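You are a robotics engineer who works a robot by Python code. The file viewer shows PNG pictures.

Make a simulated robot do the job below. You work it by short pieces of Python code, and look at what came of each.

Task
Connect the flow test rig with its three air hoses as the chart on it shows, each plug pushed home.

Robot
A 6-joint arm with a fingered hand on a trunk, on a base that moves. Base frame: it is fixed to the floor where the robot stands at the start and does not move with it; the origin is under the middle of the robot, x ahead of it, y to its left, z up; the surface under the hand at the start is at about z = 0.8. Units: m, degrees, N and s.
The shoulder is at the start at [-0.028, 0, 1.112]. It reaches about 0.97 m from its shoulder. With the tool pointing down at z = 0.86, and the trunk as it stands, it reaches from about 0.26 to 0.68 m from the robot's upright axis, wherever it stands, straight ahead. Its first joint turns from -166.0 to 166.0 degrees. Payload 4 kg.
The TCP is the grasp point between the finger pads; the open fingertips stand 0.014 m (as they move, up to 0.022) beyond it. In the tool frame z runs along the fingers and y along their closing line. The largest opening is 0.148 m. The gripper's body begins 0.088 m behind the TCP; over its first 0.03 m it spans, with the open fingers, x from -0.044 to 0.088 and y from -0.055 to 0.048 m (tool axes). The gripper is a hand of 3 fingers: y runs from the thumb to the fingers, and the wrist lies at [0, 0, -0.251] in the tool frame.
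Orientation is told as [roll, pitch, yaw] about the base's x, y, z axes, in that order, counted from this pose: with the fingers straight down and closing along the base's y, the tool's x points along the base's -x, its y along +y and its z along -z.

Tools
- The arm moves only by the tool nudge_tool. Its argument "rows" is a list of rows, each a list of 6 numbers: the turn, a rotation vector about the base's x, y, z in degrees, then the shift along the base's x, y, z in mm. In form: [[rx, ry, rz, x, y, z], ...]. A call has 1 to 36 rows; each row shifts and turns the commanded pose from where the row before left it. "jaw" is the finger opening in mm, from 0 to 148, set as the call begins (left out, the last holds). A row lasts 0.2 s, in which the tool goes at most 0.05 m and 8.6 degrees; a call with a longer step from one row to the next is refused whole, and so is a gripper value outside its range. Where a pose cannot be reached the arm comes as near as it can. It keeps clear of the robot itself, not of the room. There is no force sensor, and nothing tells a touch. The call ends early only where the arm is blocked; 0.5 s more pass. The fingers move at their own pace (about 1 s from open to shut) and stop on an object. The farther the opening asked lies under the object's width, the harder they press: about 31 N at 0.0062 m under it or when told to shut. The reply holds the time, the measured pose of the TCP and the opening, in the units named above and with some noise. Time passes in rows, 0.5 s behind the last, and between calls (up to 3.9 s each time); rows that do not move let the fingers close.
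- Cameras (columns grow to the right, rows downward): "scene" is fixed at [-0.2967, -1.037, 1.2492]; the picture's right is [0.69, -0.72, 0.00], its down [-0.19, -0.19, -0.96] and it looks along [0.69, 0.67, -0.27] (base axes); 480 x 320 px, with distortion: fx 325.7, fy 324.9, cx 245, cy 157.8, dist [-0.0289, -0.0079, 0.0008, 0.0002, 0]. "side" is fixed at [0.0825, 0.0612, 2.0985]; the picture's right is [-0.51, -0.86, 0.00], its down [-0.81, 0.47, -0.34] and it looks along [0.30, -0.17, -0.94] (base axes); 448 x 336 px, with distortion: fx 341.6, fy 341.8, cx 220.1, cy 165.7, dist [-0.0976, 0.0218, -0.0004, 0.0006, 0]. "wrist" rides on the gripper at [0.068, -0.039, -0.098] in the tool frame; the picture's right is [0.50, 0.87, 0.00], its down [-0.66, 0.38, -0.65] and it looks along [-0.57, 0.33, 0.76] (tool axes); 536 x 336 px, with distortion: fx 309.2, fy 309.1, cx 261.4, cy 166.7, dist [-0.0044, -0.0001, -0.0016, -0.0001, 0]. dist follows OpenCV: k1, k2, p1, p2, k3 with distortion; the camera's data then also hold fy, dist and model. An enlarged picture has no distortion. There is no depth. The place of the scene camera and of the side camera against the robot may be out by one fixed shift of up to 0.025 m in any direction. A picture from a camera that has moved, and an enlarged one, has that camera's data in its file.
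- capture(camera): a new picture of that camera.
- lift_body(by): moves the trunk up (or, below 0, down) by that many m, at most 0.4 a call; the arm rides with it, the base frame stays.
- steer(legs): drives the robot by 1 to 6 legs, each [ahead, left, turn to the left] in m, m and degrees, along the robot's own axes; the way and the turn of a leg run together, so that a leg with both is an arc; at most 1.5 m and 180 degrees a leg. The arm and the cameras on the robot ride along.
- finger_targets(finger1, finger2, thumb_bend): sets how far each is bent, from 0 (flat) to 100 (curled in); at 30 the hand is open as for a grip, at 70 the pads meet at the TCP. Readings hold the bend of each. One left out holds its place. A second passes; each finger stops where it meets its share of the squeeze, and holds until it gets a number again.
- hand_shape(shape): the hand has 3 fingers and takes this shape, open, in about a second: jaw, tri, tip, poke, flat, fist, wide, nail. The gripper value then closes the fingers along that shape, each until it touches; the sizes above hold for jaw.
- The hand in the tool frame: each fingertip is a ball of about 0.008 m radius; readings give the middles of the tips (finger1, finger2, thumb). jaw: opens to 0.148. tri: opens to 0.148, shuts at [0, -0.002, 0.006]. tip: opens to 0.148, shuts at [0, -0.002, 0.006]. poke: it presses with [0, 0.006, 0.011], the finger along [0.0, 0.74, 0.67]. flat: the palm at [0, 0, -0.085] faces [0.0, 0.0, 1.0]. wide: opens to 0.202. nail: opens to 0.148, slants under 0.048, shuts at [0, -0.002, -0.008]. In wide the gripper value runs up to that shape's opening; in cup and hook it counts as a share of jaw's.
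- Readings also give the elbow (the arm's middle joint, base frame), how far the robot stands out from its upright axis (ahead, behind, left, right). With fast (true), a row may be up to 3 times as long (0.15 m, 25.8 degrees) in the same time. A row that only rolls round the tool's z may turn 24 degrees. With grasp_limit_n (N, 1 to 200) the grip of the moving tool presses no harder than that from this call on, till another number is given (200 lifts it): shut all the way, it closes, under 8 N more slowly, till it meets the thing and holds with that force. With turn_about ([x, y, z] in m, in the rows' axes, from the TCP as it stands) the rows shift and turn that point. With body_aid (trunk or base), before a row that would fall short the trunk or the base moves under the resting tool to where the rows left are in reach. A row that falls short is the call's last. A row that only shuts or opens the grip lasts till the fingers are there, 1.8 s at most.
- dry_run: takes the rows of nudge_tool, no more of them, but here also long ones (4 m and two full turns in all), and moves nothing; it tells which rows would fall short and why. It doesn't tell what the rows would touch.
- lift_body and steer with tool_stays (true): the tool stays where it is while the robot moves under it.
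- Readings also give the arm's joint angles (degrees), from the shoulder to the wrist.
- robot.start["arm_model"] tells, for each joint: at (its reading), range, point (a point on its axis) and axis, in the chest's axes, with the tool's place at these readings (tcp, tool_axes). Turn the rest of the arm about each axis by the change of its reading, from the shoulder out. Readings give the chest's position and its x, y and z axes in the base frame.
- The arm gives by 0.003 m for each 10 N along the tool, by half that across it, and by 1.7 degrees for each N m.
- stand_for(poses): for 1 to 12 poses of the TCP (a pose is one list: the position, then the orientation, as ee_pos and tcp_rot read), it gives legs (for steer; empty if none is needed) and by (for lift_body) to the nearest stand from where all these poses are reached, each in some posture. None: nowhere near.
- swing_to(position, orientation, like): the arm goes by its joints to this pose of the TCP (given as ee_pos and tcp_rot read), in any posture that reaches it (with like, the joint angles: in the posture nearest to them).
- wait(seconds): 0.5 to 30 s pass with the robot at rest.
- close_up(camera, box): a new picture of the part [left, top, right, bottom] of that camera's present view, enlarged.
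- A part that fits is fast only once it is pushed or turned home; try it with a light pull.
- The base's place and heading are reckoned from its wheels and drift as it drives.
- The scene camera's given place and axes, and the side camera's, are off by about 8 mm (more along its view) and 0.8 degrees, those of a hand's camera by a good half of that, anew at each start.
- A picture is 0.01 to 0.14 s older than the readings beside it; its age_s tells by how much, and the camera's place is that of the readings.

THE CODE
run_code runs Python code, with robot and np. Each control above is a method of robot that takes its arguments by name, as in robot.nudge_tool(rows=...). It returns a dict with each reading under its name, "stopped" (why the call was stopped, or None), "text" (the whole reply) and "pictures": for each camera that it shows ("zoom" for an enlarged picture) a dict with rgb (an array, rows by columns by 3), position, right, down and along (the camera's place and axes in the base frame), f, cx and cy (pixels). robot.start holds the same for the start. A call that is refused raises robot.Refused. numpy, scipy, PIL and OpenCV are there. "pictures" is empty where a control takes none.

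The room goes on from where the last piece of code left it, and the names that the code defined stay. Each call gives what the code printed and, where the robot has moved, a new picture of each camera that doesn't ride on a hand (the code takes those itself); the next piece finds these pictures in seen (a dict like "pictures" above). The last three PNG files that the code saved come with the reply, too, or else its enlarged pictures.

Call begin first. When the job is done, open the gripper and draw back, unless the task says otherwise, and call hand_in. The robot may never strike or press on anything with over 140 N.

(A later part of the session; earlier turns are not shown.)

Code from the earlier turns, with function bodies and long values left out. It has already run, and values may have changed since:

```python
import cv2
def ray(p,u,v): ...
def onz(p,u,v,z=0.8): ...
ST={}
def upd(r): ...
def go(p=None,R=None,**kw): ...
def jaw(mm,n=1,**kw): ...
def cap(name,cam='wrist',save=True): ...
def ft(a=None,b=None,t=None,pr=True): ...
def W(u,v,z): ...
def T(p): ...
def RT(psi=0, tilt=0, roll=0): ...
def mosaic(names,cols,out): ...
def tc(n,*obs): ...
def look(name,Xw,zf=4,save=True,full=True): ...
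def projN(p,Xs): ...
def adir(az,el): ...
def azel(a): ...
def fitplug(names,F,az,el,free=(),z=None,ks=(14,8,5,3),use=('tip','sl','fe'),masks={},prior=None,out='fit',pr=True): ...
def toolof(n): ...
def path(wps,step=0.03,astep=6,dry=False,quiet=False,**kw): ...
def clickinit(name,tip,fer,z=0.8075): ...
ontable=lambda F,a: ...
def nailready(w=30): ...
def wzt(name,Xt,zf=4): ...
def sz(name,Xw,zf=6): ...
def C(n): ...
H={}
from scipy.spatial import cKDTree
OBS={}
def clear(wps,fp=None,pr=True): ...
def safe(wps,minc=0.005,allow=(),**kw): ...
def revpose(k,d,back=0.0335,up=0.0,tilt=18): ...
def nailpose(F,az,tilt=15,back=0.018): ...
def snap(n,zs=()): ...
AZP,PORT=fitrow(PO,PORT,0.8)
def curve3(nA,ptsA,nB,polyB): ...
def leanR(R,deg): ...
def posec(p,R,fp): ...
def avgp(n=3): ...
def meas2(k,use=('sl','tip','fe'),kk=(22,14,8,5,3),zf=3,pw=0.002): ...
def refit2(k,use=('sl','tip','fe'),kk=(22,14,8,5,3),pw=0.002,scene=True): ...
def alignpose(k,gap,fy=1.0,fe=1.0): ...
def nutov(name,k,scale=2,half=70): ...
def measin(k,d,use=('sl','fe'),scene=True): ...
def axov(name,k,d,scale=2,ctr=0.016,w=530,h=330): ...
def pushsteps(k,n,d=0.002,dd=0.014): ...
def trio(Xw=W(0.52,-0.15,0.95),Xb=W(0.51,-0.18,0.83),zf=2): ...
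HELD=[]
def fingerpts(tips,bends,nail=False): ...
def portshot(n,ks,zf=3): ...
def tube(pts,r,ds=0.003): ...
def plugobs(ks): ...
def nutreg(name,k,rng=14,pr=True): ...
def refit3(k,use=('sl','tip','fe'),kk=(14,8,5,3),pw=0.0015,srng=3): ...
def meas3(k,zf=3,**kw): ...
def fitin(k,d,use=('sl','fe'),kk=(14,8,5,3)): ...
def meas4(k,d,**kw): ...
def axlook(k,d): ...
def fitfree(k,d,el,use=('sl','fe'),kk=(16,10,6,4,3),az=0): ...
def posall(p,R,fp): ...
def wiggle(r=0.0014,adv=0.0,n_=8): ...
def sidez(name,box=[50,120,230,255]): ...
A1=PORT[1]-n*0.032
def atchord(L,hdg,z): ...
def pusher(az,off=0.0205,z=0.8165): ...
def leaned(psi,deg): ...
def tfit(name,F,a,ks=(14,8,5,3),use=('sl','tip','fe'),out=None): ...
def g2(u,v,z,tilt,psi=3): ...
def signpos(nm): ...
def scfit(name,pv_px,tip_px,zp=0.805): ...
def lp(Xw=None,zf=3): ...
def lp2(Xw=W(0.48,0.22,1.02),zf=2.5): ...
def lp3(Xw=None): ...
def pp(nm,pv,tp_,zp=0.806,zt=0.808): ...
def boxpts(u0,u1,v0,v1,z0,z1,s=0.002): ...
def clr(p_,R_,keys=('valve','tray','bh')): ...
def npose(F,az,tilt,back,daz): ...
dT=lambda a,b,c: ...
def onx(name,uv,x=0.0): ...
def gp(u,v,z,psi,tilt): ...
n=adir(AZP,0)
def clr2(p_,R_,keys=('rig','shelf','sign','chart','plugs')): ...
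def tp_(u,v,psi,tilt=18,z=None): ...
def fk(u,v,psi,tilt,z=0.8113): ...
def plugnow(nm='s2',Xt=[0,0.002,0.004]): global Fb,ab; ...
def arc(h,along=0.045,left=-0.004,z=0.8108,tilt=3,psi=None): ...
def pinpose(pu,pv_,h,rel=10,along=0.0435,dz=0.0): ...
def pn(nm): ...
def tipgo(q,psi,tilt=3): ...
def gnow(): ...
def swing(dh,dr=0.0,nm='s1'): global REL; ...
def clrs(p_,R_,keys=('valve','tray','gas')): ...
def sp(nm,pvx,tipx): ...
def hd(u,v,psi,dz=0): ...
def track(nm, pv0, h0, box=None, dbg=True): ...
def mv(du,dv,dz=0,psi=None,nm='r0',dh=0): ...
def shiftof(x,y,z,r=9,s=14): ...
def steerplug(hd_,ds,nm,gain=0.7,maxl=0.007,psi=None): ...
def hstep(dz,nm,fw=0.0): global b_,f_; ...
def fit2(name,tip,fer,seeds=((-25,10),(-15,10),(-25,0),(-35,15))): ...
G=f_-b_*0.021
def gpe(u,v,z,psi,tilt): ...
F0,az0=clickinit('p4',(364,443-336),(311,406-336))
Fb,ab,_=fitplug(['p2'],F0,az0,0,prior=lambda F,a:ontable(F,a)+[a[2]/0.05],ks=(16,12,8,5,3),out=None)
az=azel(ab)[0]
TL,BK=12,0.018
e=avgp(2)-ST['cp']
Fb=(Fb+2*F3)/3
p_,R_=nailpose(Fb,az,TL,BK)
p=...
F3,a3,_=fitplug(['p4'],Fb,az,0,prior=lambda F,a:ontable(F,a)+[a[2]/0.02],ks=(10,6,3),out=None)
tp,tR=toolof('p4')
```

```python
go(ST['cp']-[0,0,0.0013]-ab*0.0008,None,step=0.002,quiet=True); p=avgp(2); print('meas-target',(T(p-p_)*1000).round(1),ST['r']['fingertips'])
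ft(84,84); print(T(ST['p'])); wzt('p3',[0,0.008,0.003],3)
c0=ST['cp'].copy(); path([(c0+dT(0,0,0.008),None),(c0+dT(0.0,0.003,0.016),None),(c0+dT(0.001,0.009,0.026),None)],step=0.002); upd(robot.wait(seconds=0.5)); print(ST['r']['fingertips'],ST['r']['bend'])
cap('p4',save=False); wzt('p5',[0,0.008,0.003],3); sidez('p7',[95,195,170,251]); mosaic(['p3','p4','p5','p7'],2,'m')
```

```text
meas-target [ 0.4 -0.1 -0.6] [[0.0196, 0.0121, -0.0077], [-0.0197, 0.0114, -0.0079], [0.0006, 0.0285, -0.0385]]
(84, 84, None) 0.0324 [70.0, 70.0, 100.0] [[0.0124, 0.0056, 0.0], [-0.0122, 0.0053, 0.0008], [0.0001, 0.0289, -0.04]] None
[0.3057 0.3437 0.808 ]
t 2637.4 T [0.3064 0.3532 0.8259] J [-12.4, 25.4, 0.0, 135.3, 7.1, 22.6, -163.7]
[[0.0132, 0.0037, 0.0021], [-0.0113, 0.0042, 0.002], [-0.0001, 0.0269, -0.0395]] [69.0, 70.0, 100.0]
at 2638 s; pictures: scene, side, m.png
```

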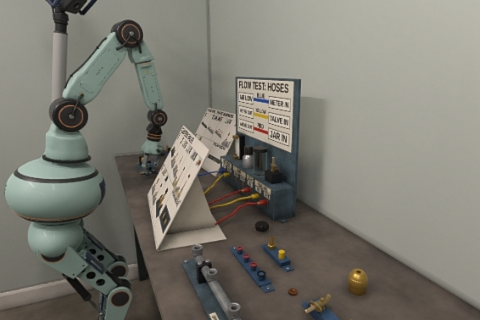

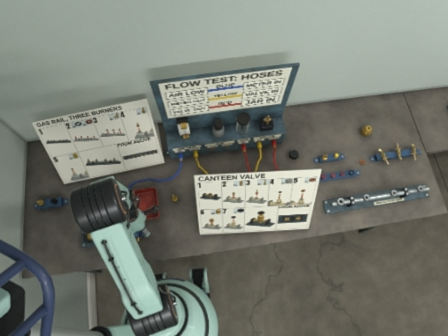

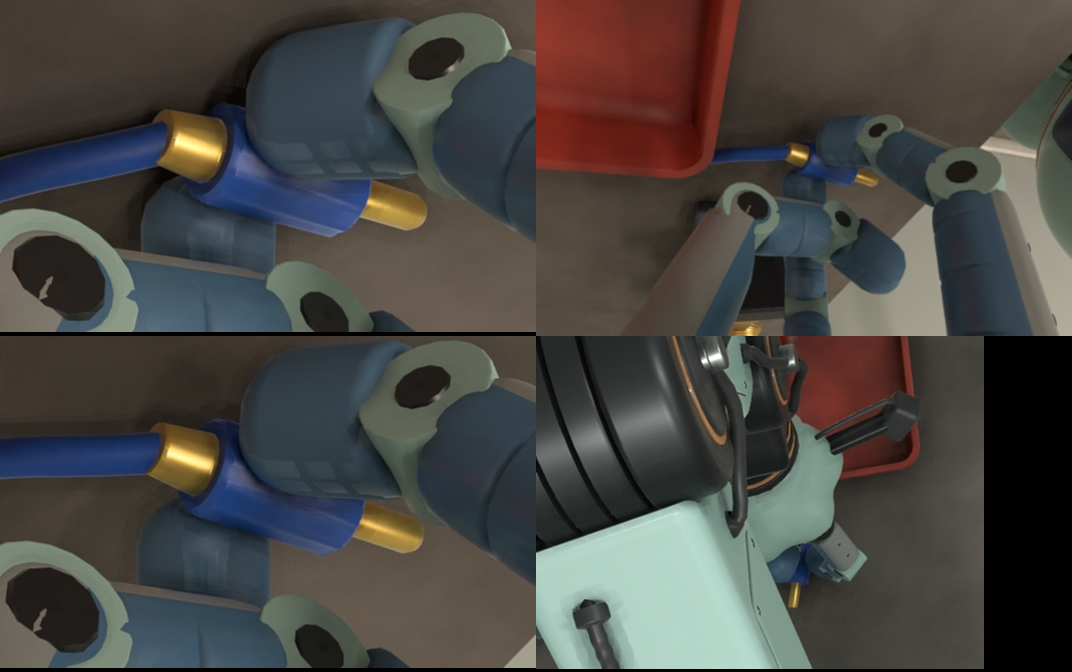

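```python
f_,b_=fit2('p5',(414,535-336),(156,448-336),seeds=((0,10),))
print(HELD)
mosaic(['o_p5'],1,'m')
```

```text
[0.0014 0.0206 0.0066] [1.6 7.4] 0.0
F [ 0.7 20.6  7.1] pitch 9.5 yaw -0.3 fingers behind front [17.5, 16.9] radial [12.6, 12.3] off [-0.1 -0.4  2.3]
[]
at 2638 s; pictures: m.png
```

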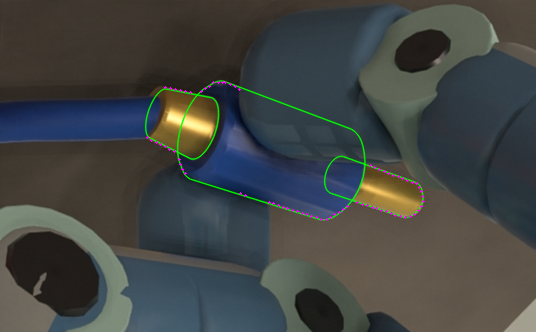

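```python
H.update(F=f_.copy(),a=b_.copy()); G=f_-b_*0.0172
HELD[:]=[(*(f_+b_*0.012),0.004),(*(f_-b_*0.005),0.008),(*(f_-b_*0.028),0.005)]
signpos('sg0')
carry2=[gp(0.315,0.385,0.875,168,10),gp(0.35,0.42,0.93,155,10),gp(0.41,0.41,1.03,135,10),gp(0.45,0.33,1.13,110,10),gp(0.48,0.22,1.19,70,10),gp(0.505,0.10,1.19,25,10),gp(0.52,-0.02,1.15,-10,10),gp(0.525,-0.11,1.07,-30,8),gp(0.525,-0.15,0.99,-35,6)]
print([round(float(np.linalg.norm(w[0]-A1)),3) for w in carry2]); clear(carry2); path(carry2,dry=True)
safe(carry2[:3],step=0.012,astep=4,minc=0.004)
lp2(W(0.45,0.33,0.95),2.5)
```

```text
[0.33, 0.34, 0.34, 0.345, 0.356, 0.353, 0.355, 0.351, 0.342]
clearance mm {'valve': (20, 'finger'), 'tray': (18, 'finger')}
every row is in reach
clearance mm {'valve': (20, 'finger'), 'tray': (18, 'finger')}
every row is in reach
t 2643.0 T [0.415  0.4064 1.0373] J [-14.8, 7.5, 0.0, 111.7, 7.8, 58.1, -124.4]
[[0.0132, 0.0037, 0.0021], [-0.0113, 0.0042, 0.002], [-0.0002, 0.0283, -0.0399]]
at 2644 s; pictures: scene, side, m.png
```

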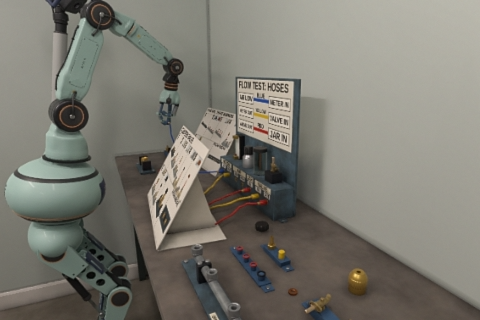

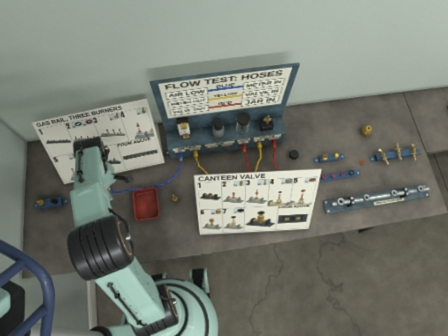

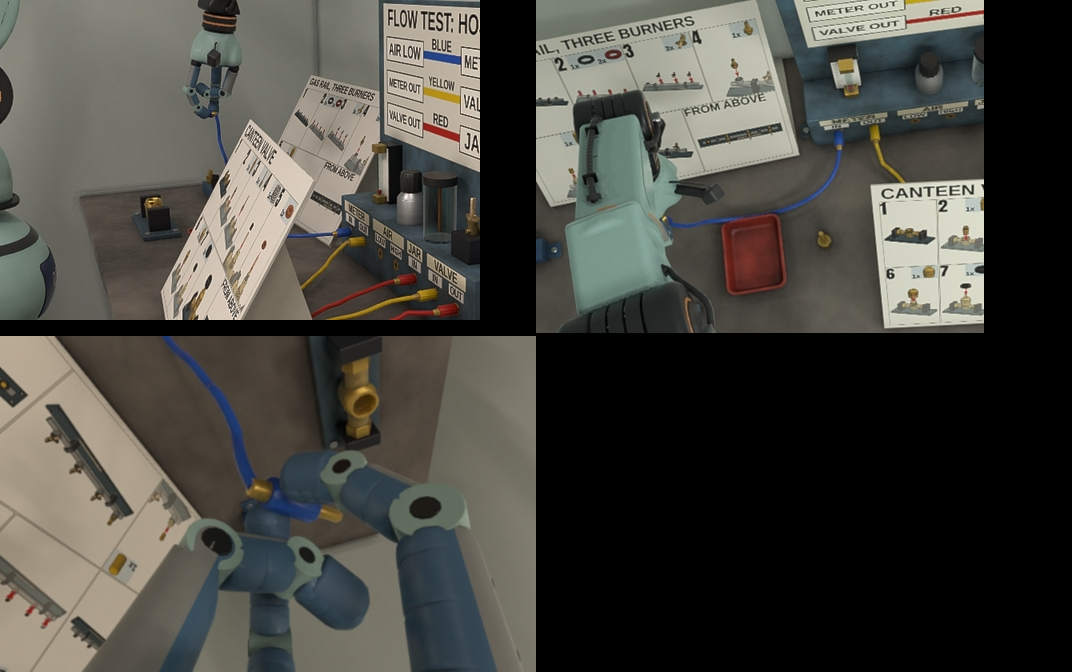

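```python
carry2=[gp(0.46,0.35,1.14,110,10),gp(0.49,0.23,1.21,75,10),gp(0.51,0.10,1.215,35,10),gp(0.52,-0.03,1.17,0,10),gp(0.525,-0.13,1.075,-22,8),gp(0.525,-0.165,0.99,-28,6)]
clear(carry2); path(carry2,dry=True)
safe(carry2[:3],step=0.014,astep=4,minc=0.006)
lp2(W(0.50,0.12,1.04),2.2)
```

```text
every row is in reach
every row is in reach
t 2650.6 T [0.508  0.0951 1.2224] J [27.2, 9.1, 0.0, 78.2, 13.0, 80.7, -63.0]
[[0.0081, -0.0001, 0.0073], [-0.004, 0.0007, 0.0061], [0.0004, 0.0294, -0.0382]]
at 2652 s; pictures: scene, side, m.png
```

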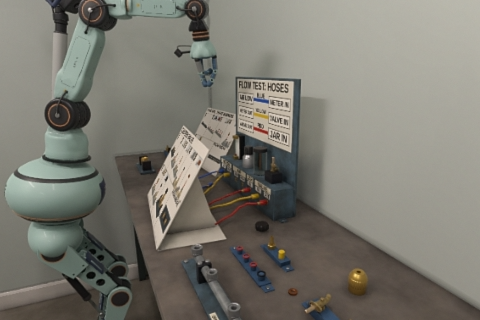

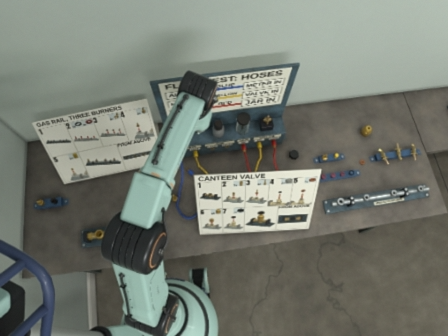

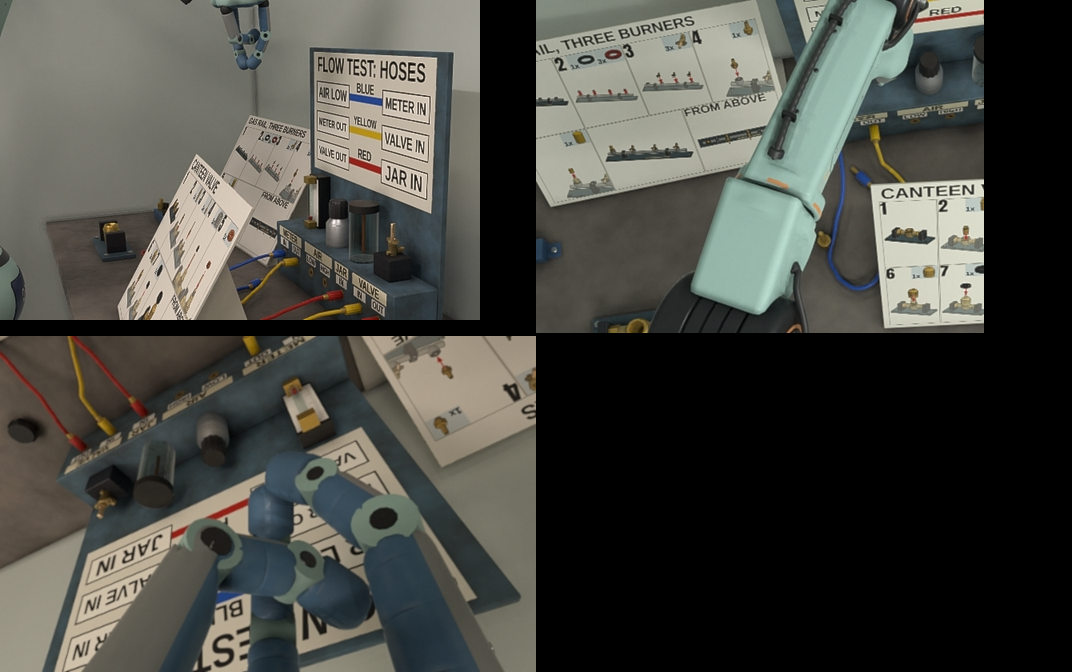

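```python
HELD[:]=[]; ft(55,55)
safe([(W(0.53,0.12,1.16),RT(35,0)),(W(0.53,0.0,1.16),RT(20,0))],step=0.03)
sidez('a4',[150,145,240,235]); signpos('sg1'); sz('a2',W(0.5,0.14,0.84),5); cap('a1',save=False); mosaic(['a4','a2','sg0','sg1'],2,'m')
```

```text
(55, 55, None) 0.0395 [55.0, 55.0, 100.0] [[0.0311, 0.0184, 0.0061], [-0.0295, 0.0171, 0.0057], [0.0004, 0.0294, -0.0382]] None
every row is in reach
t 2654.8 T [ 0.5314 -0.0011  1.1649] J [30.9, 24.5, 0.0, 63.7, 4.5, 84.7, -50.7]
at 2655 s; pictures: scene, side, m.png
```

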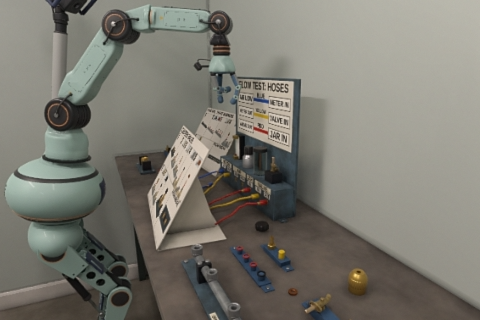

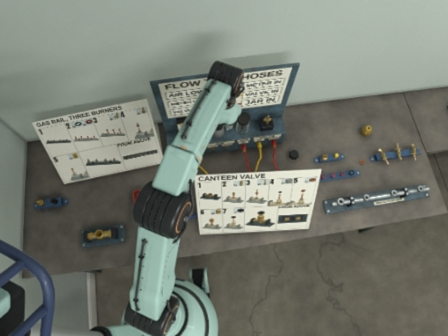

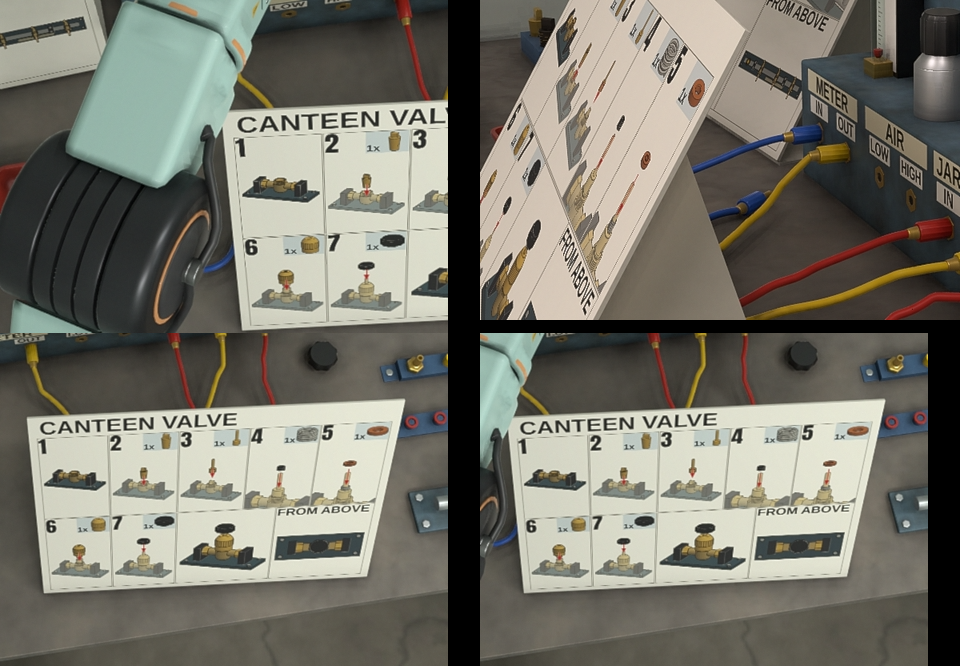

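```python
safe([(W(0.50,0.20,1.12),RT(20,0)),(W(0.47,0.30,1.0),RT(0,0))],step=0.03); upd(robot.wait(seconds=0.5)); cap('a1',save=False)
safe([(W(0.45,0.45,1.0),RT(0,0))],step=0.03); upd(robot.wait(seconds=0.5))
sidez('a4',[140,145,240,220]); sidez('a5',[160,150,215,191]); sz('a2',W(0.5,0.14,0.83),6); mosaic(['a4','a5','a2','a1'],2,'m')
```

```text
every row is in reach
t 2657.9 T [0.4719 0.2991 1.0035] J [-3.9, 11.5, 0.0, 111.1, -0.9, 49.1, 4.8]
every row is in reach
t 2660.0 T [0.4506 0.4517 1.0051] J [-24.2, 14.2, 0.0, 107.7, -4.7, 50.6, 27.2]
at 2660 s; pictures: scene, side, m.png
```

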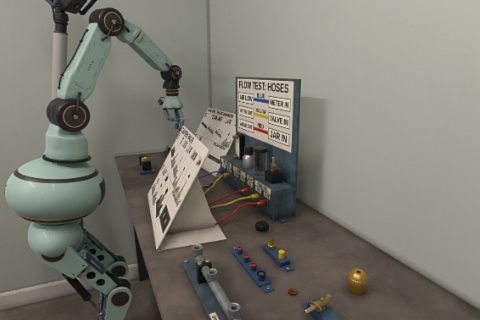

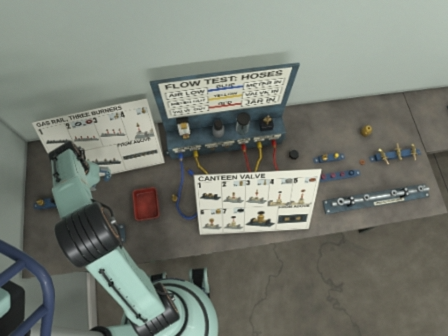

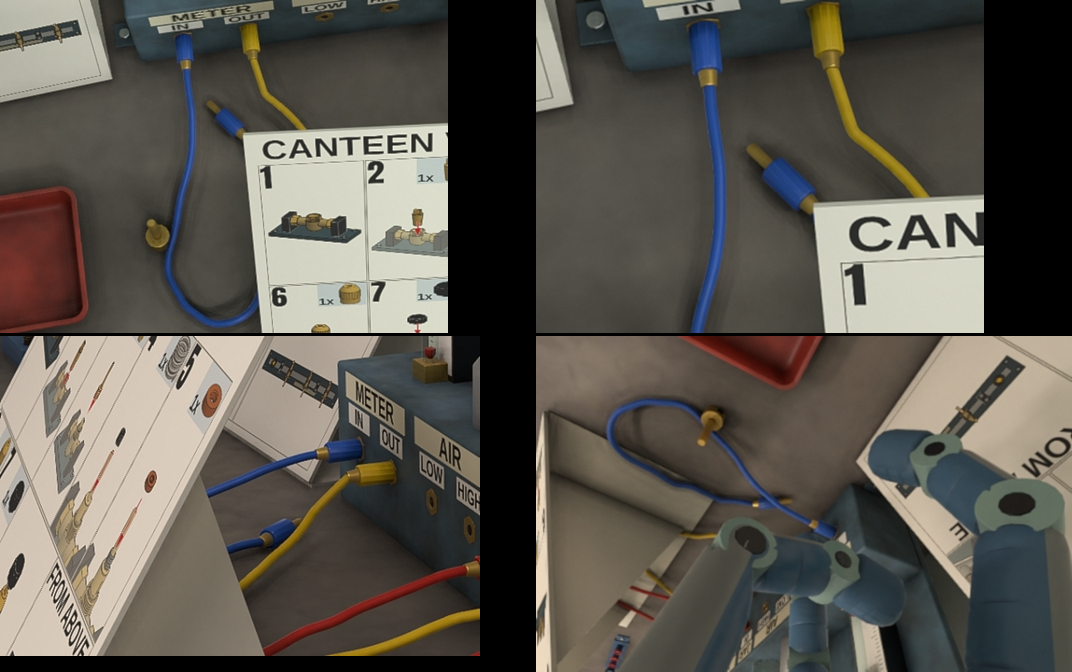

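```python
g1_=cv2.cvtColor(robot.capture(camera='side')['pictures']['side']['rgb'],cv2.COLOR_RGB2GRAY); shiftof(174,198,0.82,r=5,s=5); shiftof(146,205,0.82); shiftof(145,161,0.85)
tipw=tc('tip',('a5',749-536,146),('a1',790-536,500-336)); fe=tc('ferrule',('a5',807-536,205),('a2',266,539-336))
print(T(onz(C('a5'),749-536,146,0.8074)),T(onz(C('a5'),807-536,205,0.8074)))
bl=curve3('a5',[(709-536,88),(715-536,130),(719-536,180),(715-536,240),(705-536,290)],'a2',[(316,455-336),(280,464-336),(245,477-336),(208,494-336),(150,525-336)])
ye=curve3('a5',[(834-536,68),(842-536,100),(853-536,132),(885-536,160),(918-536,194)],'a2',[(348,478-336),(325,500-336),(300,532-336),(270,560-336),(240,588-336)])
print([T(onz(C('a4'),a,b,0.804))[:2].round(3).tolist() for a,b in [(180,210),(170,265),(182,305),(215,324),(250,312)]],'spindle',T(onz(C('a4'),157,238,0.805)))
```

```text
(174, 198) 0.0 0.0 mm [0. 0.] 0.94
(146, 205) 1.0 -1.25 mm [ 4.4 -4.2] 0.97
(145, 161) 2.0 -7.75 mm [ 31.6 -10.1] 0.96
tip [0.5414 0.1453 0.8036] [0.0002, 0.0002]
ferrule [0.507  0.1202 0.8076] [0.0015, 0.0015]
[0.5402 0.1452 0.8074] [0.5055 0.1204 0.8074]
(173, 88) [0.2836 0.1252 1.5388] 1251.7
(179, 130) [0.2751 0.1251 1.5355] 1252.7
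(183, 180) [0.265  0.1257 1.5318] 1254.3
(179, 240) [0.2529 0.1282 1.5278] 1256.6
(169, 290) [0.243  0.1317 1.5247] 1258.9
(298, 68) [0.2846 0.098  1.5385] 1299.5
(306, 100) [0.278  0.0972 1.536 ] 1301.3
(317, 132) [0.2713 0.0958 1.5334] 1303.7
(349, 160) [0.2648 0.0897 1.5311] 1308.3
(382, 194) [0.2569 0.0836 1.5285] 1313.8
[[0.443, 0.181], [0.395, 0.195], [0.358, 0.188], [0.338, 0.162], [0.344, 0.131]] spindle [0.4205 0.2036 0.805 ]
at 2660 s; pictures: none, as the robot has not moved
```

```python
def curveL(nA,ptsA,nB,polyB):
    out=[];polyB=np.array(polyB,float)
    for uv in ptsA:
        o,d=ray(C(nA),*uv); zs=np.arange(0.80,0.95,0.0005); X=o+np.outer((zs-o[2])/d[2],d); q=projN(C(nB),X); best=np.full(len(zs),1e9)
        for a,b in zip(polyB[:-1],polyB[1:]):
            s=np.clip((q-a)@(b-a)/((b-a)@(b-a)),0,1); best=np.minimum(best,np.linalg.norm(q-a-np.outer(s,b-a),axis=1))
        j=np.argmin(best); out.append(X[j]); print(uv,T(out[-1]),best[j].round(1))
    return np.array(out)
bl=curveL('a5',[(709-536,88),(715-536,130),(719-536,180),(715-536,240),(705-536,290)],'a2',[(316,455-336),(280,464-336),(245,477-336),(208,494-336),(150,525-336),(90,560-336)])
ye=curveL('a5',[(834-536,68),(842-536,100),(853-536,132),(885-536,160),(918-536,194)],'a2',[(348,478-336),(325,500-336),(300,532-336),(270,560-336),(240,588-336)])
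dens=lambda Q,n=10: np.vstack([np.linspace(a,b,n) for a,b in zip(Q[:-1],Q[1:])])
OBS['bhose']=cKDTree(dens(np.vstack([[A1],bl,[W(0.443,0.181,0.812),W(0.395,0.195,0.804)]]))); OBS['yhose2']=cKDTree(dens(np.vstack([[PORT[2]-n*0.032],ye])))
az=azel((tipw-fe)*[1,1,0])[0]; F0=tipw-adir(az,0)*0.015; F0[2]=0.8074; print(az,T(F0))
sv=ST['r']; ST['r']=dict(sv); ST['r']['fingertips']=[[0.0196,0.0121,-0.0077],[-0.0197,0.0114,-0.0079],[0.0007,0.0288,-0.0377]]; ST['r']['bend']=[67,67,100]
for daz in (0,-15):
  for tilt in (0,6,12):
    p_,R_=npose(F0,az,tilt,0.018,daz); print(daz,tilt,clr2(p_,R_,('rig','sign','plugs','bhose','yhose2','small','shelf')))
ST['r']=sv
```

```text
(173, 88) [0.5568 0.1594 0.8495] 0.2
(179, 130) [0.5359 0.159  0.847 ] 0.3
(183, 180) [0.5123 0.1601 0.8415] 0.0
(179, 240) [0.486  0.1657 0.831 ] 0.2
(169, 290) [0.4655 0.1738 0.819 ] 0.2
(298, 68) [0.5586 0.0985 0.85  ] 0.1
(306, 100) [0.5452 0.0967 0.8405] 0.1
(317, 132) [0.5323 0.0934 0.829 ] 0.2
(349, 160) [0.5177 0.0797 0.8235] 0.0
(382, 194) [0.5    0.0659 0.818 ] 0.2
36.17505620678816 [0.5293 0.1364 0.8074]
0 0 {'rig': (9.7, 10, 'finger'), 'plugs': (-10.9, 10, 'finger'), 'bhose': (2.7, 2, 'finger'), 'yhose2': (-1.8, 11, 'finger')}
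0 6 {'rig': (12.6, 10, 'finger'), 'sign': (10.9, 28, 'forearm'), 'plugs': (-10.5, 10, 'finger'), 'bhose': (0.6, 2, 'finger'), 'yhose2': (-3.3, 10, 'finger')}
0 12 {'rig': (15.6, 10, 'finger'), 'sign': (-7.0, 28, 'forearm'), 'plugs': (-7.5, 10, 'finger'), 'bhose': (-1.5, 2, 'finger'), 'yhose2': (-4.1, 10, 'finger')}
-15 0 {'rig': (20.0, 10, 'finger'), 'plugs': (2.7, 10, 'finger'), 'bhose': (8.7, 2, 'finger'), 'yhose2': (1.4, 9, 'finger')}
-15 6 {'sign': (8.5, 28, 'forearm'), 'plugs': (4.4, 10, 'finger'), 'bhose': (6.7, 2, 'finger'), 'yhose2': (-0.2, 9, 'finger')}
-15 12 {'sign': (-13.4, 28, 'forearm'), 'plugs': (6.4, 10, 'finger'), 'bhose': (4.7, 2, 'finger'), 'yhose2': (-1.3, 9, 'finger'), 'small': (19.5, 26, 'camera')}
at 2660 s; pictures: none, as the robot has not moved
```

```python
ft(50,50,pr=False); ft(None,None,50,pr=False); upd(robot.hand_shape(shape='tip')); jaw(18,5); print(ST['r']['fingertips'])
OBS['gas']=cKDTree(OBS['gas'].data+dT(0.012,-0.008,0))
for u in (0.50,0.51):
    wps=[(W(0.47,0.36,0.96),RT(60,0)),(W(0.50,0.28,0.90),RT(115,0)),(W(u,0.22,0.875),RT(115,0)),(W(u,0.125,0.872),RT(115,0))]
    clear(wps)
path(wps,dry=True)
```

```text
[[0.0148, 0.009, 0.0047], [-0.015, 0.0084, 0.006], [-0.0002, -0.0167, 0.0065]]
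clearance mm {'bhose': (14, 'finger')}
clearance mm {'bhose': (12, 'finger')}
every row is in reach
at 2667 s; pictures: scene, side
```

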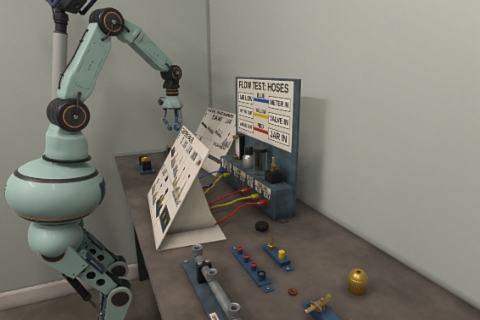

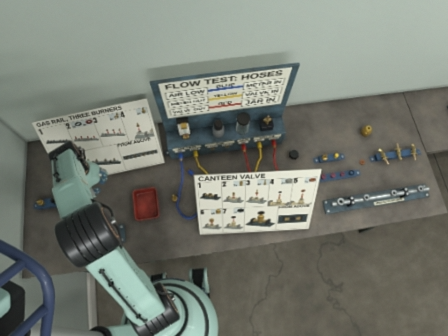

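```python
safe([(W(0.47,0.36,0.96),RT(60,0)),(W(0.50,0.28,0.90),RT(115,0)),(W(0.505,0.22,0.88),RT(115,0)),(W(0.515,0.165,0.878),RT(115,0))],step=0.02,minc=0.008); upd(robot.wait(seconds=0.5))
cap('p1',save=False); look('p2',W(0.505,0.12,0.807),2.6,save=False)
safe([(W(0.525,0.125,0.875),RT(100,0))],step=0.012,minc=0.008); upd(robot.wait(seconds=0.5))
cap('p3',save=False); look('p4',W(0.505,0.12,0.807),2.6,save=False); mosaic(['p1','p2','p3','p4'],2,'m')
```

```text
clearance mm {'bhose': (17, 'finger')}
every row is in reach
t 2672.8 T [0.515  0.1629 0.8821] J [12.8, 30.1, 0.0, 104.0, 3.1, 37.8, -129.5]
clearance mm {'rig': (14, 'finger'), 'plugs': (17, 'finger'), 'bhose': (13, 'finger'), 'yhose2': (23, 'finger')}
every row is in reach
t 2674.4 T [0.5266 0.1238 0.8793] J [16.6, 32.9, 0.0, 99.1, 3.9, 40.2, -119.0]
at 2675 s; pictures: scene, side, m.png
```

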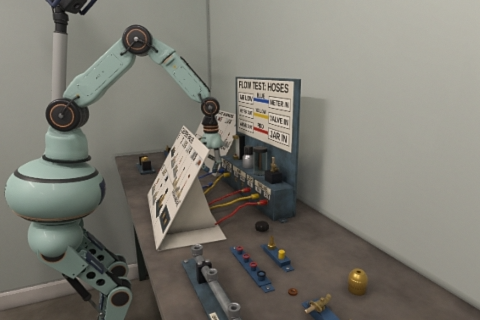

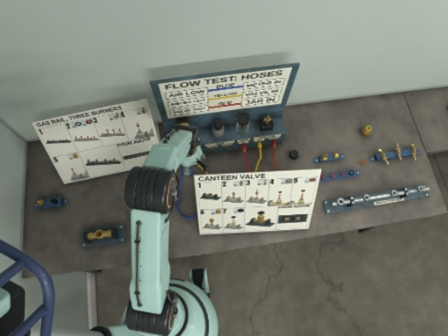

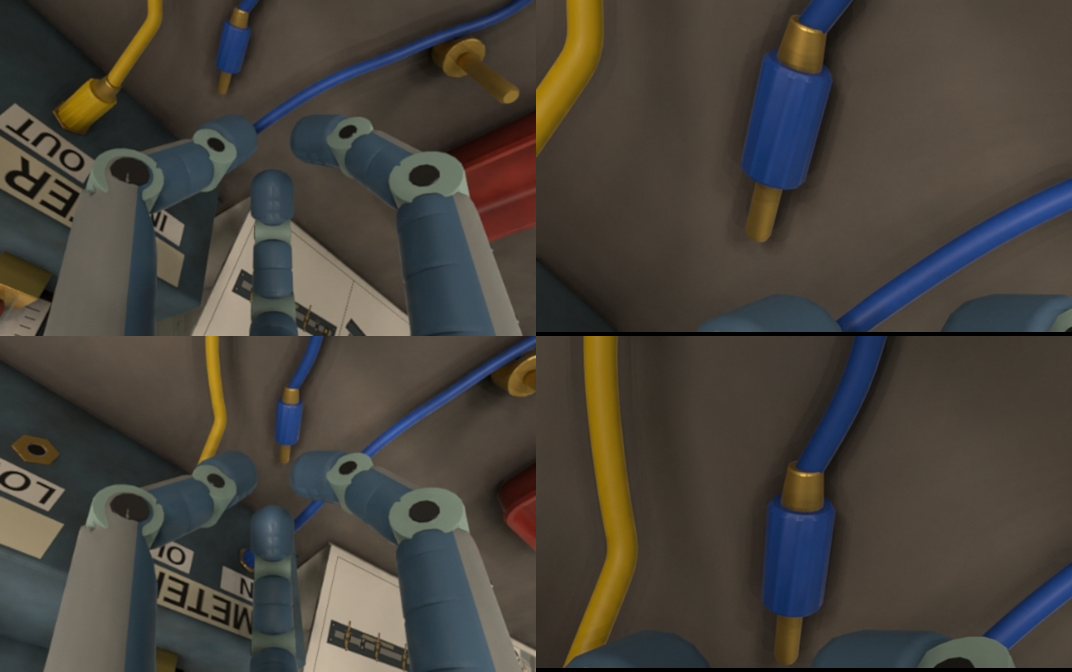

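```python
Fb,ab,_=fitplug(['p2','p4'],F0,az,0,prior=lambda F,a:ontable(F,a)+[a[2]/0.1],ks=(14,10,6,3),out=None); pv=Fb-ab*0.032; lf=np.cross([0,0,1.],ab); print(T(pv))
for z in (0.804,0.807):
    hs=[onz(C('p4'),a-536,b-336,z) for a,b in [(812,462),(828,432),(846,400),(860,368),(868,340)]]
    print(z,[T(q)[:2].round(4).tolist() for q in hs])
print(T(tc('h',('p2',835-536,2),('p4',826-536,436-336))))
yh=[(583,338),(590,400),(608,480),(621,555),(600,625)]
mosaic(['o_p2','o_p4'],2,'m')
```

```text
F [0.5286 0.1381 0.8073] az,el [37.37 -1.23] med 0.39 {}
[0.5032 0.1187 0.808 ]
0.804 [[0.5021, 0.12], [0.4953, 0.1182], [0.4883, 0.1166], [0.4822, 0.1144], [0.4776, 0.1119]]
0.807 [[0.5014, 0.1191], [0.4948, 0.1174], [0.4879, 0.1157], [0.4819, 0.1136], [0.4774, 0.1111]]
h [0.4962 0.1184 0.8042] [0.0, 0.0]
[0.4962 0.1184 0.8042]
at 2675 s; pictures: m.png
```

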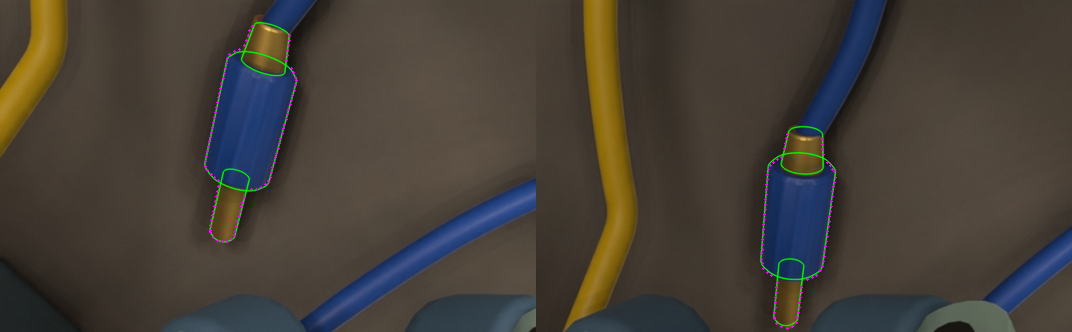

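```python
Gh=np.array([0,-0.002,0.006])
def hg(u,v,z,psi,ln=0): R=leaned(psi,ln); return W(u,v,z)-R@Gh,R
for ln in (0,-3,-6):
    p_,R_=hg(0.483,0.1148,0.8088,108,ln); print(ln,T(p_),clrs(p_,R_,('sign','bhose','yhose2','small','plugs')))
    p_,R_=hg(0.486,0.05,0.818,85,ln); print('   ',T(p_),clrs(p_,R_,('sign','bhose','yhose2','small','plugs')))
D_=np.array([T(q) for q in OBS['sign'].data]); 
for z in (0.80,0.83,0.86,0.92,1.0,1.06):
    s=D_[np.abs(D_[:,2]-z)<0.006]; r=s[(s[:,1]>0.02)&(s[:,1]<0.07)]; l=s[s[:,1]>0.10]; print(z,'rib u max',r[:,0].max() if len(r) else None,r[np.argmax(r[:,0])][1] if len(r) else None,'left',l[:,0].max() if len(l) else None,s[:,1].max())
```

```text
0 [0.4824 0.1167 0.8148] {'sign': (-5.1, 26), 'bhose': (-5.8, 10), 'yhose2': (6.5, 15)}
    [0.4862 0.052  0.824 ] {'sign': (6.6, 26), 'yhose2': (-3.5, 7)}
-3 [0.4827 0.1168 0.8148] {'sign': (1.9, 26), 'bhose': (-8.8, 10), 'yhose2': (6.2, 15)}
    [0.4865 0.052  0.824 ] {'sign': (9.4, 26), 'yhose2': (-3.4, 7), 'plugs': (18.6, 10)}
-6 [0.483  0.1169 0.8148] {'sign': (9.1, 26), 'bhose': (-11.8, 10), 'yhose2': (6.0, 15)}
    [0.4868 0.0519 0.824 ] {'sign': (13.3, 26), 'yhose2': (-3.3, 7), 'plugs': (16.9, 10)}
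0.8 rib u max 0.45260000000000006 0.040400000000000005 left 0.2695038461538461 0.12240000000000001
0.83 rib u max 0.4421833333333334 0.04137222222222222 left 0.286926923076923 0.12115000000000002
0.86 rib u max 0.42968333333333336 0.04253888888888888 left 0.3014461538461539 0.11965
0.92 rib u max 0.4046833333333334 0.044872222222222216 left 0.33629230769230767 0.11665
1.0 rib u max 0.37858681318681314 0.06465494505494507 left 0.3827538461538461 0.1129
1.06 rib u max 0.41109230769230765 0.06785192307692309 left 0.4146961538461538 0.10990000000000004
at 2675 s; pictures: none, as the robot has not moved
```

```python
tgt,R=hg(0.4835,0.1150,0.8093,106,-6)
safe([(W(0.50,0.12,0.868),R),(tgt+dT(0.002,0,0.018),R)],step=0.008,minc=0.006,allow=('bhose',)); e=avgp(2)-ST['cp']; print(T(e))
cap('p1',save=False)
safe([(tgt-e+[0,0,0.005],R)],step=0.003,minc=0.003,allow=('bhose',)); e=avgp(2)-ST['cp']; print(T(e))
cap('p2',save=False); wzt('p3',[0.0,0,0.012],2.6); sz('p4',W(0.51,0.12,0.83),6); mosaic(['p1','p2','p3','p4'],2,'m')
```

```text
clearance mm {'sign': (17, 'camera'), 'rig': (19, 'finger'), 'plugs': (19, 'finger'), 'bhose': (1, 'finger'), 'yhose2': (13, 'finger')}
every row is in reach
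t 2677.1 T [0.487  0.1159 0.8371] J [16.9, 36.3, 0.0, 102.3, -1.4, 38.4, -121.1]
[ 0.0014 -0.001   0.0039]
clearance mm {'sign': (8, 'camera'), 'plugs': (20, 'finger'), 'bhose': (-10, 'finger'), 'yhose2': (8, 'finger')}
every row is in reach
t 2679.6 T [0.4835 0.1178 0.82  ] J [16.7, 38.0, 0.0, 103.0, -1.5, 36.1, -120.8]
[ 0.0014 -0.0002  0.0039]
at 2681 s; pictures: scene, side, m.png
```

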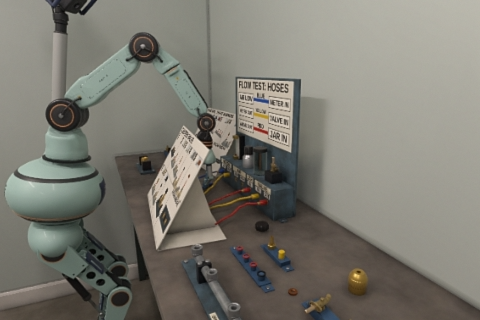

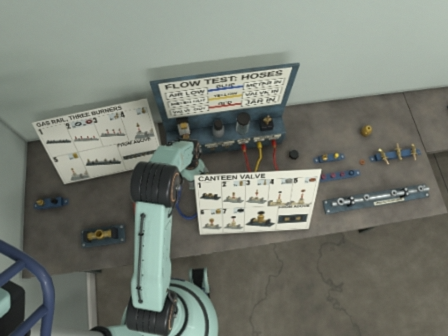

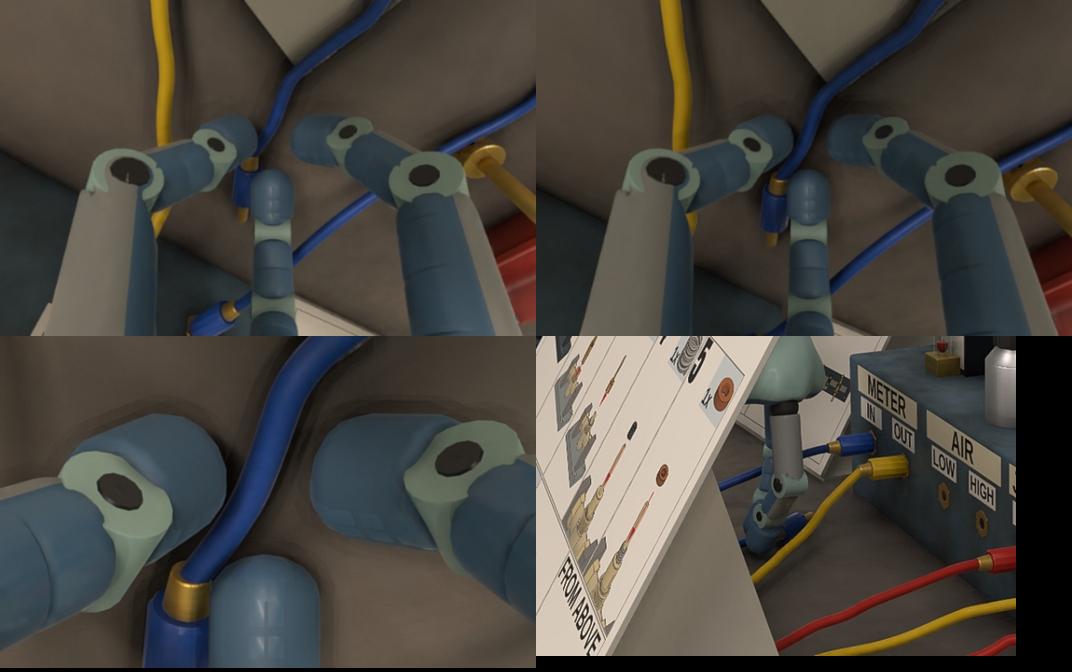

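```python
signpos('sg0')
go(tgt-e+dT(0,-0.001,0),R,step=0.002); p=avgp(2); print(T(p-tgt)*1000)
jaw(1.5,4,grasp_limit_n=18); upd(robot.wait(seconds=0.5)); print(ST['r']['fingertips']); wzt('p2',[0.0,0,0.008],3)
c0=ST['cp'].copy(); safe([(c0+dT(0.001,0,0.008),None),(c0+dT(0.004,-0.004,0.03),None)],step=0.003,minc=0.003,allow=('bhose',)); upd(robot.wait(seconds=0.5))
cap('p3',save=False); wzt('p1',[-0.01,0,0.012],2.5); sz('p4',W(0.51,0.11,0.83),6); mosaic(['p2','p3','p1','p4'],2,'m'); print(ST['r']['fingertips'])
```

```text
t 2681.8 T [0.4845 0.116  0.8155] J [17.0, 38.7, 0.0, 102.3, -1.1, 36.2, -121.5]
[ 0.8537 -1.1945  0.2829]
[[0.0094, 0.0058, 0.0079], [-0.007, 0.0057, 0.0069], [-0.0005, -0.0094, 0.0071]]
clearance mm {'sign': (8, 'camera'), 'bhose': (-2, 'finger'), 'yhose2': (11, 'finger')}
every row is in reach
t 2687.9 T [0.488  0.1124 0.8466] J [17.4, 35.5, 0.0, 101.7, -1.1, 40.1, -121.9]
[[0.0097, 0.0062, 0.0085], [-0.007, 0.0057, 0.0069], [-0.0005, -0.0094, 0.0071]]
at 2688 s; pictures: scene, side, m.png
```

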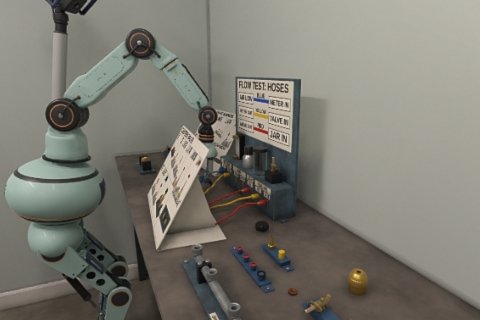

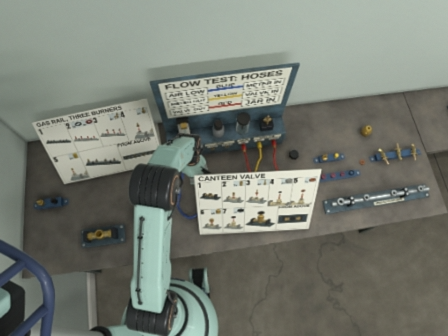

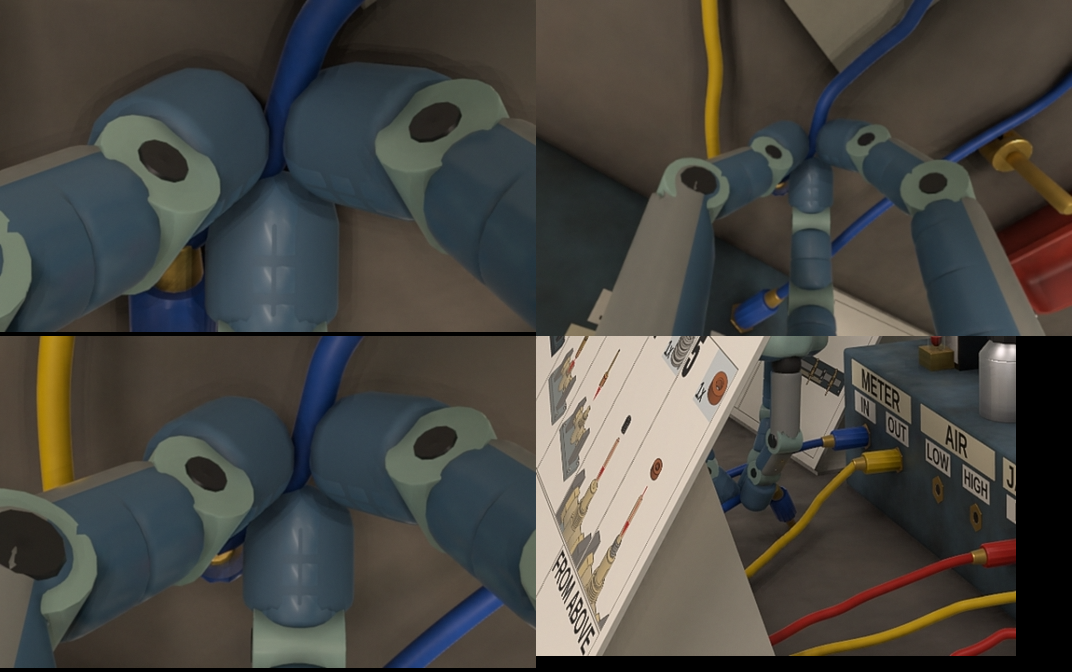

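```python
wps=[hg(0.498,0.112,0.862,104,-4),hg(0.511,0.105,0.892,100,-2),hg(0.514,0.06,0.892,88,-1),hg(0.516,0.028,0.888,78,0)]
wps=[(p-e,R) for p,R in wps]; clear([(p+e,R) for p,R in wps])
safe(wps[:2],step=0.006,astep=3,minc=0.006,allow=('bhose',)); upd(robot.wait(seconds=0.7)); sz('p1',W(0.52,0.09,0.85),6)
safe(wps[2:],step=0.006,astep=3,minc=0.006); upd(robot.wait(seconds=0.7)); sz('p2',W(0.52,0.05,0.85),6); cap('p3',save=False); signpos('sg1'); mosaic(['p1','p2','p3','sg1'],2,'m'); print(ST['r']['fingertips'])
```

```text
clearance mm {'sign': (23, 'camera'), 'bhose': (16, 'finger'), 'yhose2': (22, 'finger')}
clearance mm {'sign': (22, 'camera'), 'bhose': (16, 'finger'), 'yhose2': (22, 'finger')}
every row is in reach
t 2691.0 T [0.512  0.1062 0.8994] J [18.5, 30.8, 0.0, 99.1, 2.3, 44.1, -119.7]
every row is in reach
t 2696.3 T [0.5186 0.0283 0.8957] J [26.6, 34.9, 0.0, 92.7, 5.1, 45.1, -107.4]
[[0.0103, 0.0062, 0.0078], [-0.0068, 0.0059, 0.0058], [-0.0004, -0.0097, 0.0069]]
at 2699 s; pictures: scene, side, m.png
```

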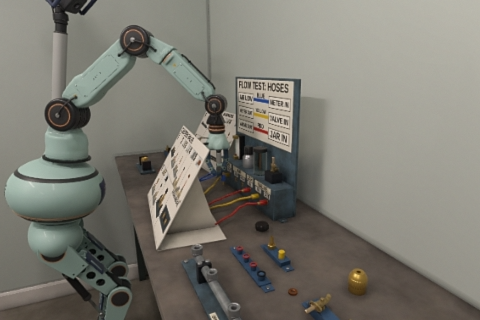

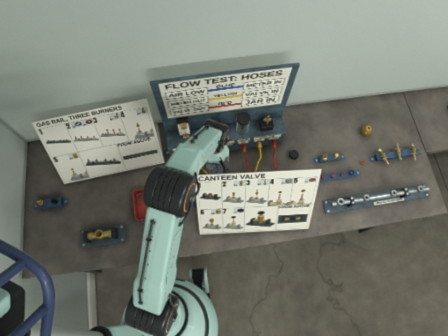

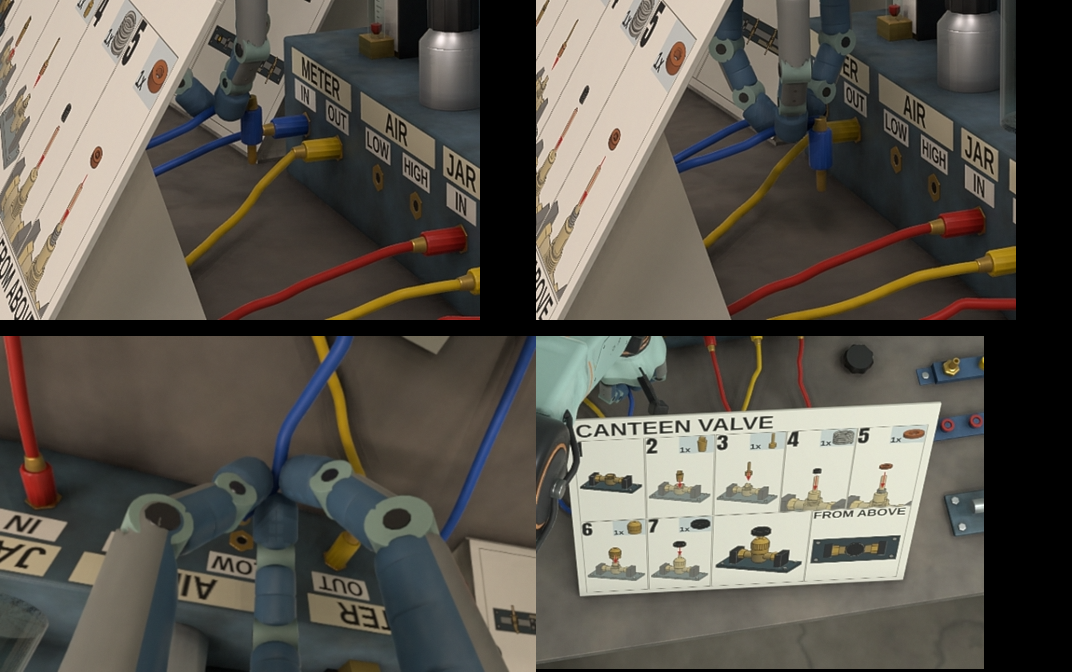

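```python
o,d=ray(C('p2'),821-536,190); est_=ST['p']+adir(-12,0)*0.018; t=((est_-o)[:2]@d[:2])/(d[:2]@d[:2]); tip=o+d*t; print('tip',T(tip),T(tip-ST['p']))
e=ST['p']-ST['cp']; toff=tip-ST['p']
p0=W(0.541,0.021,0.8005)-toff-e; R=ST['cR']; h=adir(150,0)
wps=[(p0+[0,0,0.006],R),(p0,R)]
for th in (20,38,55,68):
    wps.append((p0+h*0.0475*np.sin(np.radians(th))+[0,0,-0.0475*(1-np.cos(np.radians(th)))+0.001],leaned(78+th*0.1,-th*0.05)))
print([T(w[0]+e).round(4).tolist() for w in wps]); clear([(p+e,R) for p,R in wps])
safe(wps,step=0.003,astep=2,minc=0.002,allow=('yhose2','yhose')); upd(robot.wait(seconds=0.5))
sz('p2',W(0.52,0.04,0.83),6); cap('p3',save=False); sidez('p4',[185,145,241,187]); mosaic(['p2','p3','p4'],2,'m')
```

```text
tip [0.5385 0.0239 0.8397] [ 0.0201 -0.0046 -0.0561]
[[0.5209, 0.0256, 0.8626], [0.5209, 0.0256, 0.8566], [0.5069, 0.0338, 0.8548], [0.4956, 0.0403, 0.8476], [0.4872, 0.0451, 0.8374], [0.4828, 0.0477, 0.8279]]
clearance mm {'sign': (13, 'camera'), 'rig': (15, 'finger'), 'yhose2': (3, 'finger')}
clearance mm {'sign': (10, 'camera'), 'rig': (19, 'finger'), 'yhose2': (-3, 'finger')}
every row is in reach
t 2706.9 T [0.4827 0.0467 0.8283] J [25.5, 39.0, 0.0, 99.0, 3.9, 37.9, -112.5]
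at 2707 s; pictures: scene, side, m.png
```

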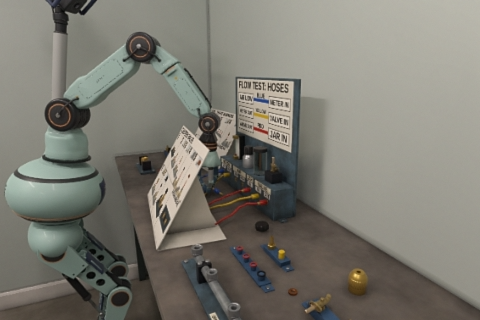

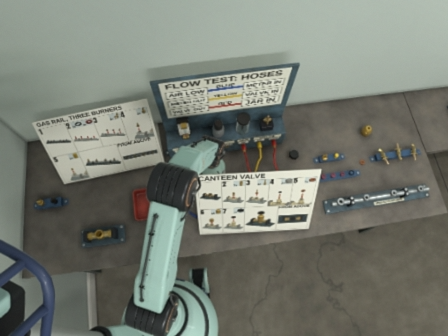

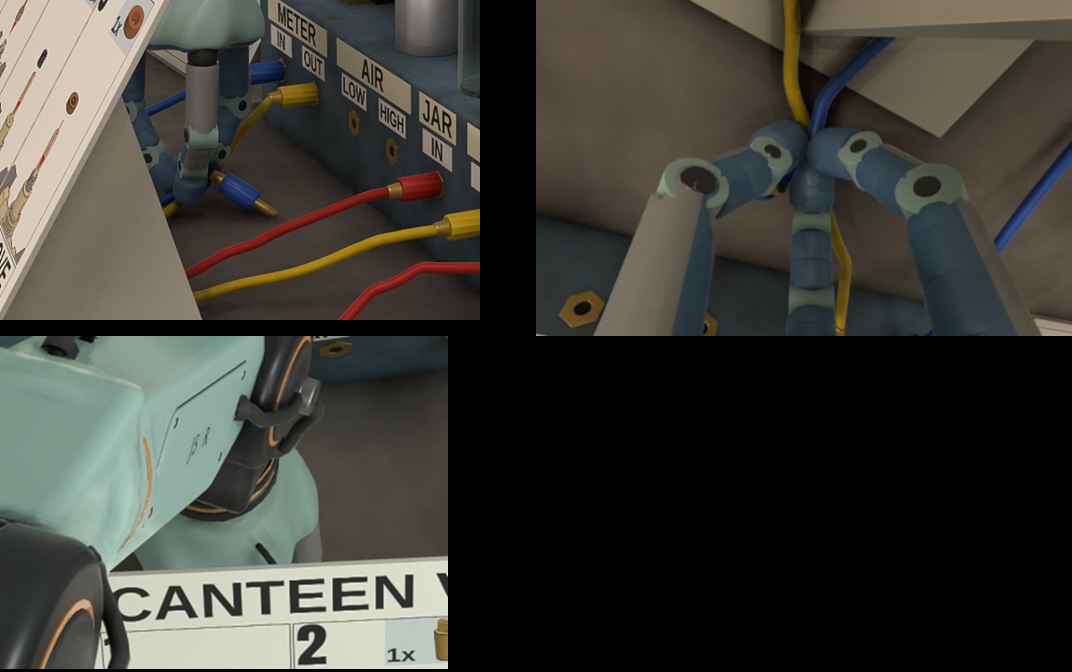

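```python
ims=[]
for j,mm in enumerate([7,13,20]):
    jaw(mm,4,grasp_limit_n=3); sz('r%d'%j,W(0.52,0.04,0.83),6); ims.append('r%d'%j); print(ST['r']['fingertips'])
cap('p3',save=False); mosaic(ims+['p3'],2,'m')
```

```text
[[0.0102, 0.0056, 0.0059], [-0.0111, 0.0054, 0.006], [-0.0003, -0.0125, 0.0059]]
[[0.0129, 0.0061, 0.0056], [-0.0129, 0.0072, 0.0058], [-0.0006, -0.0143, 0.0062]]
[[0.0151, 0.0089, 0.0062], [-0.0146, 0.0092, 0.0054], [-0.0008, -0.0177, 0.0056]]
at 2711 s; pictures: scene, side, m.png
```

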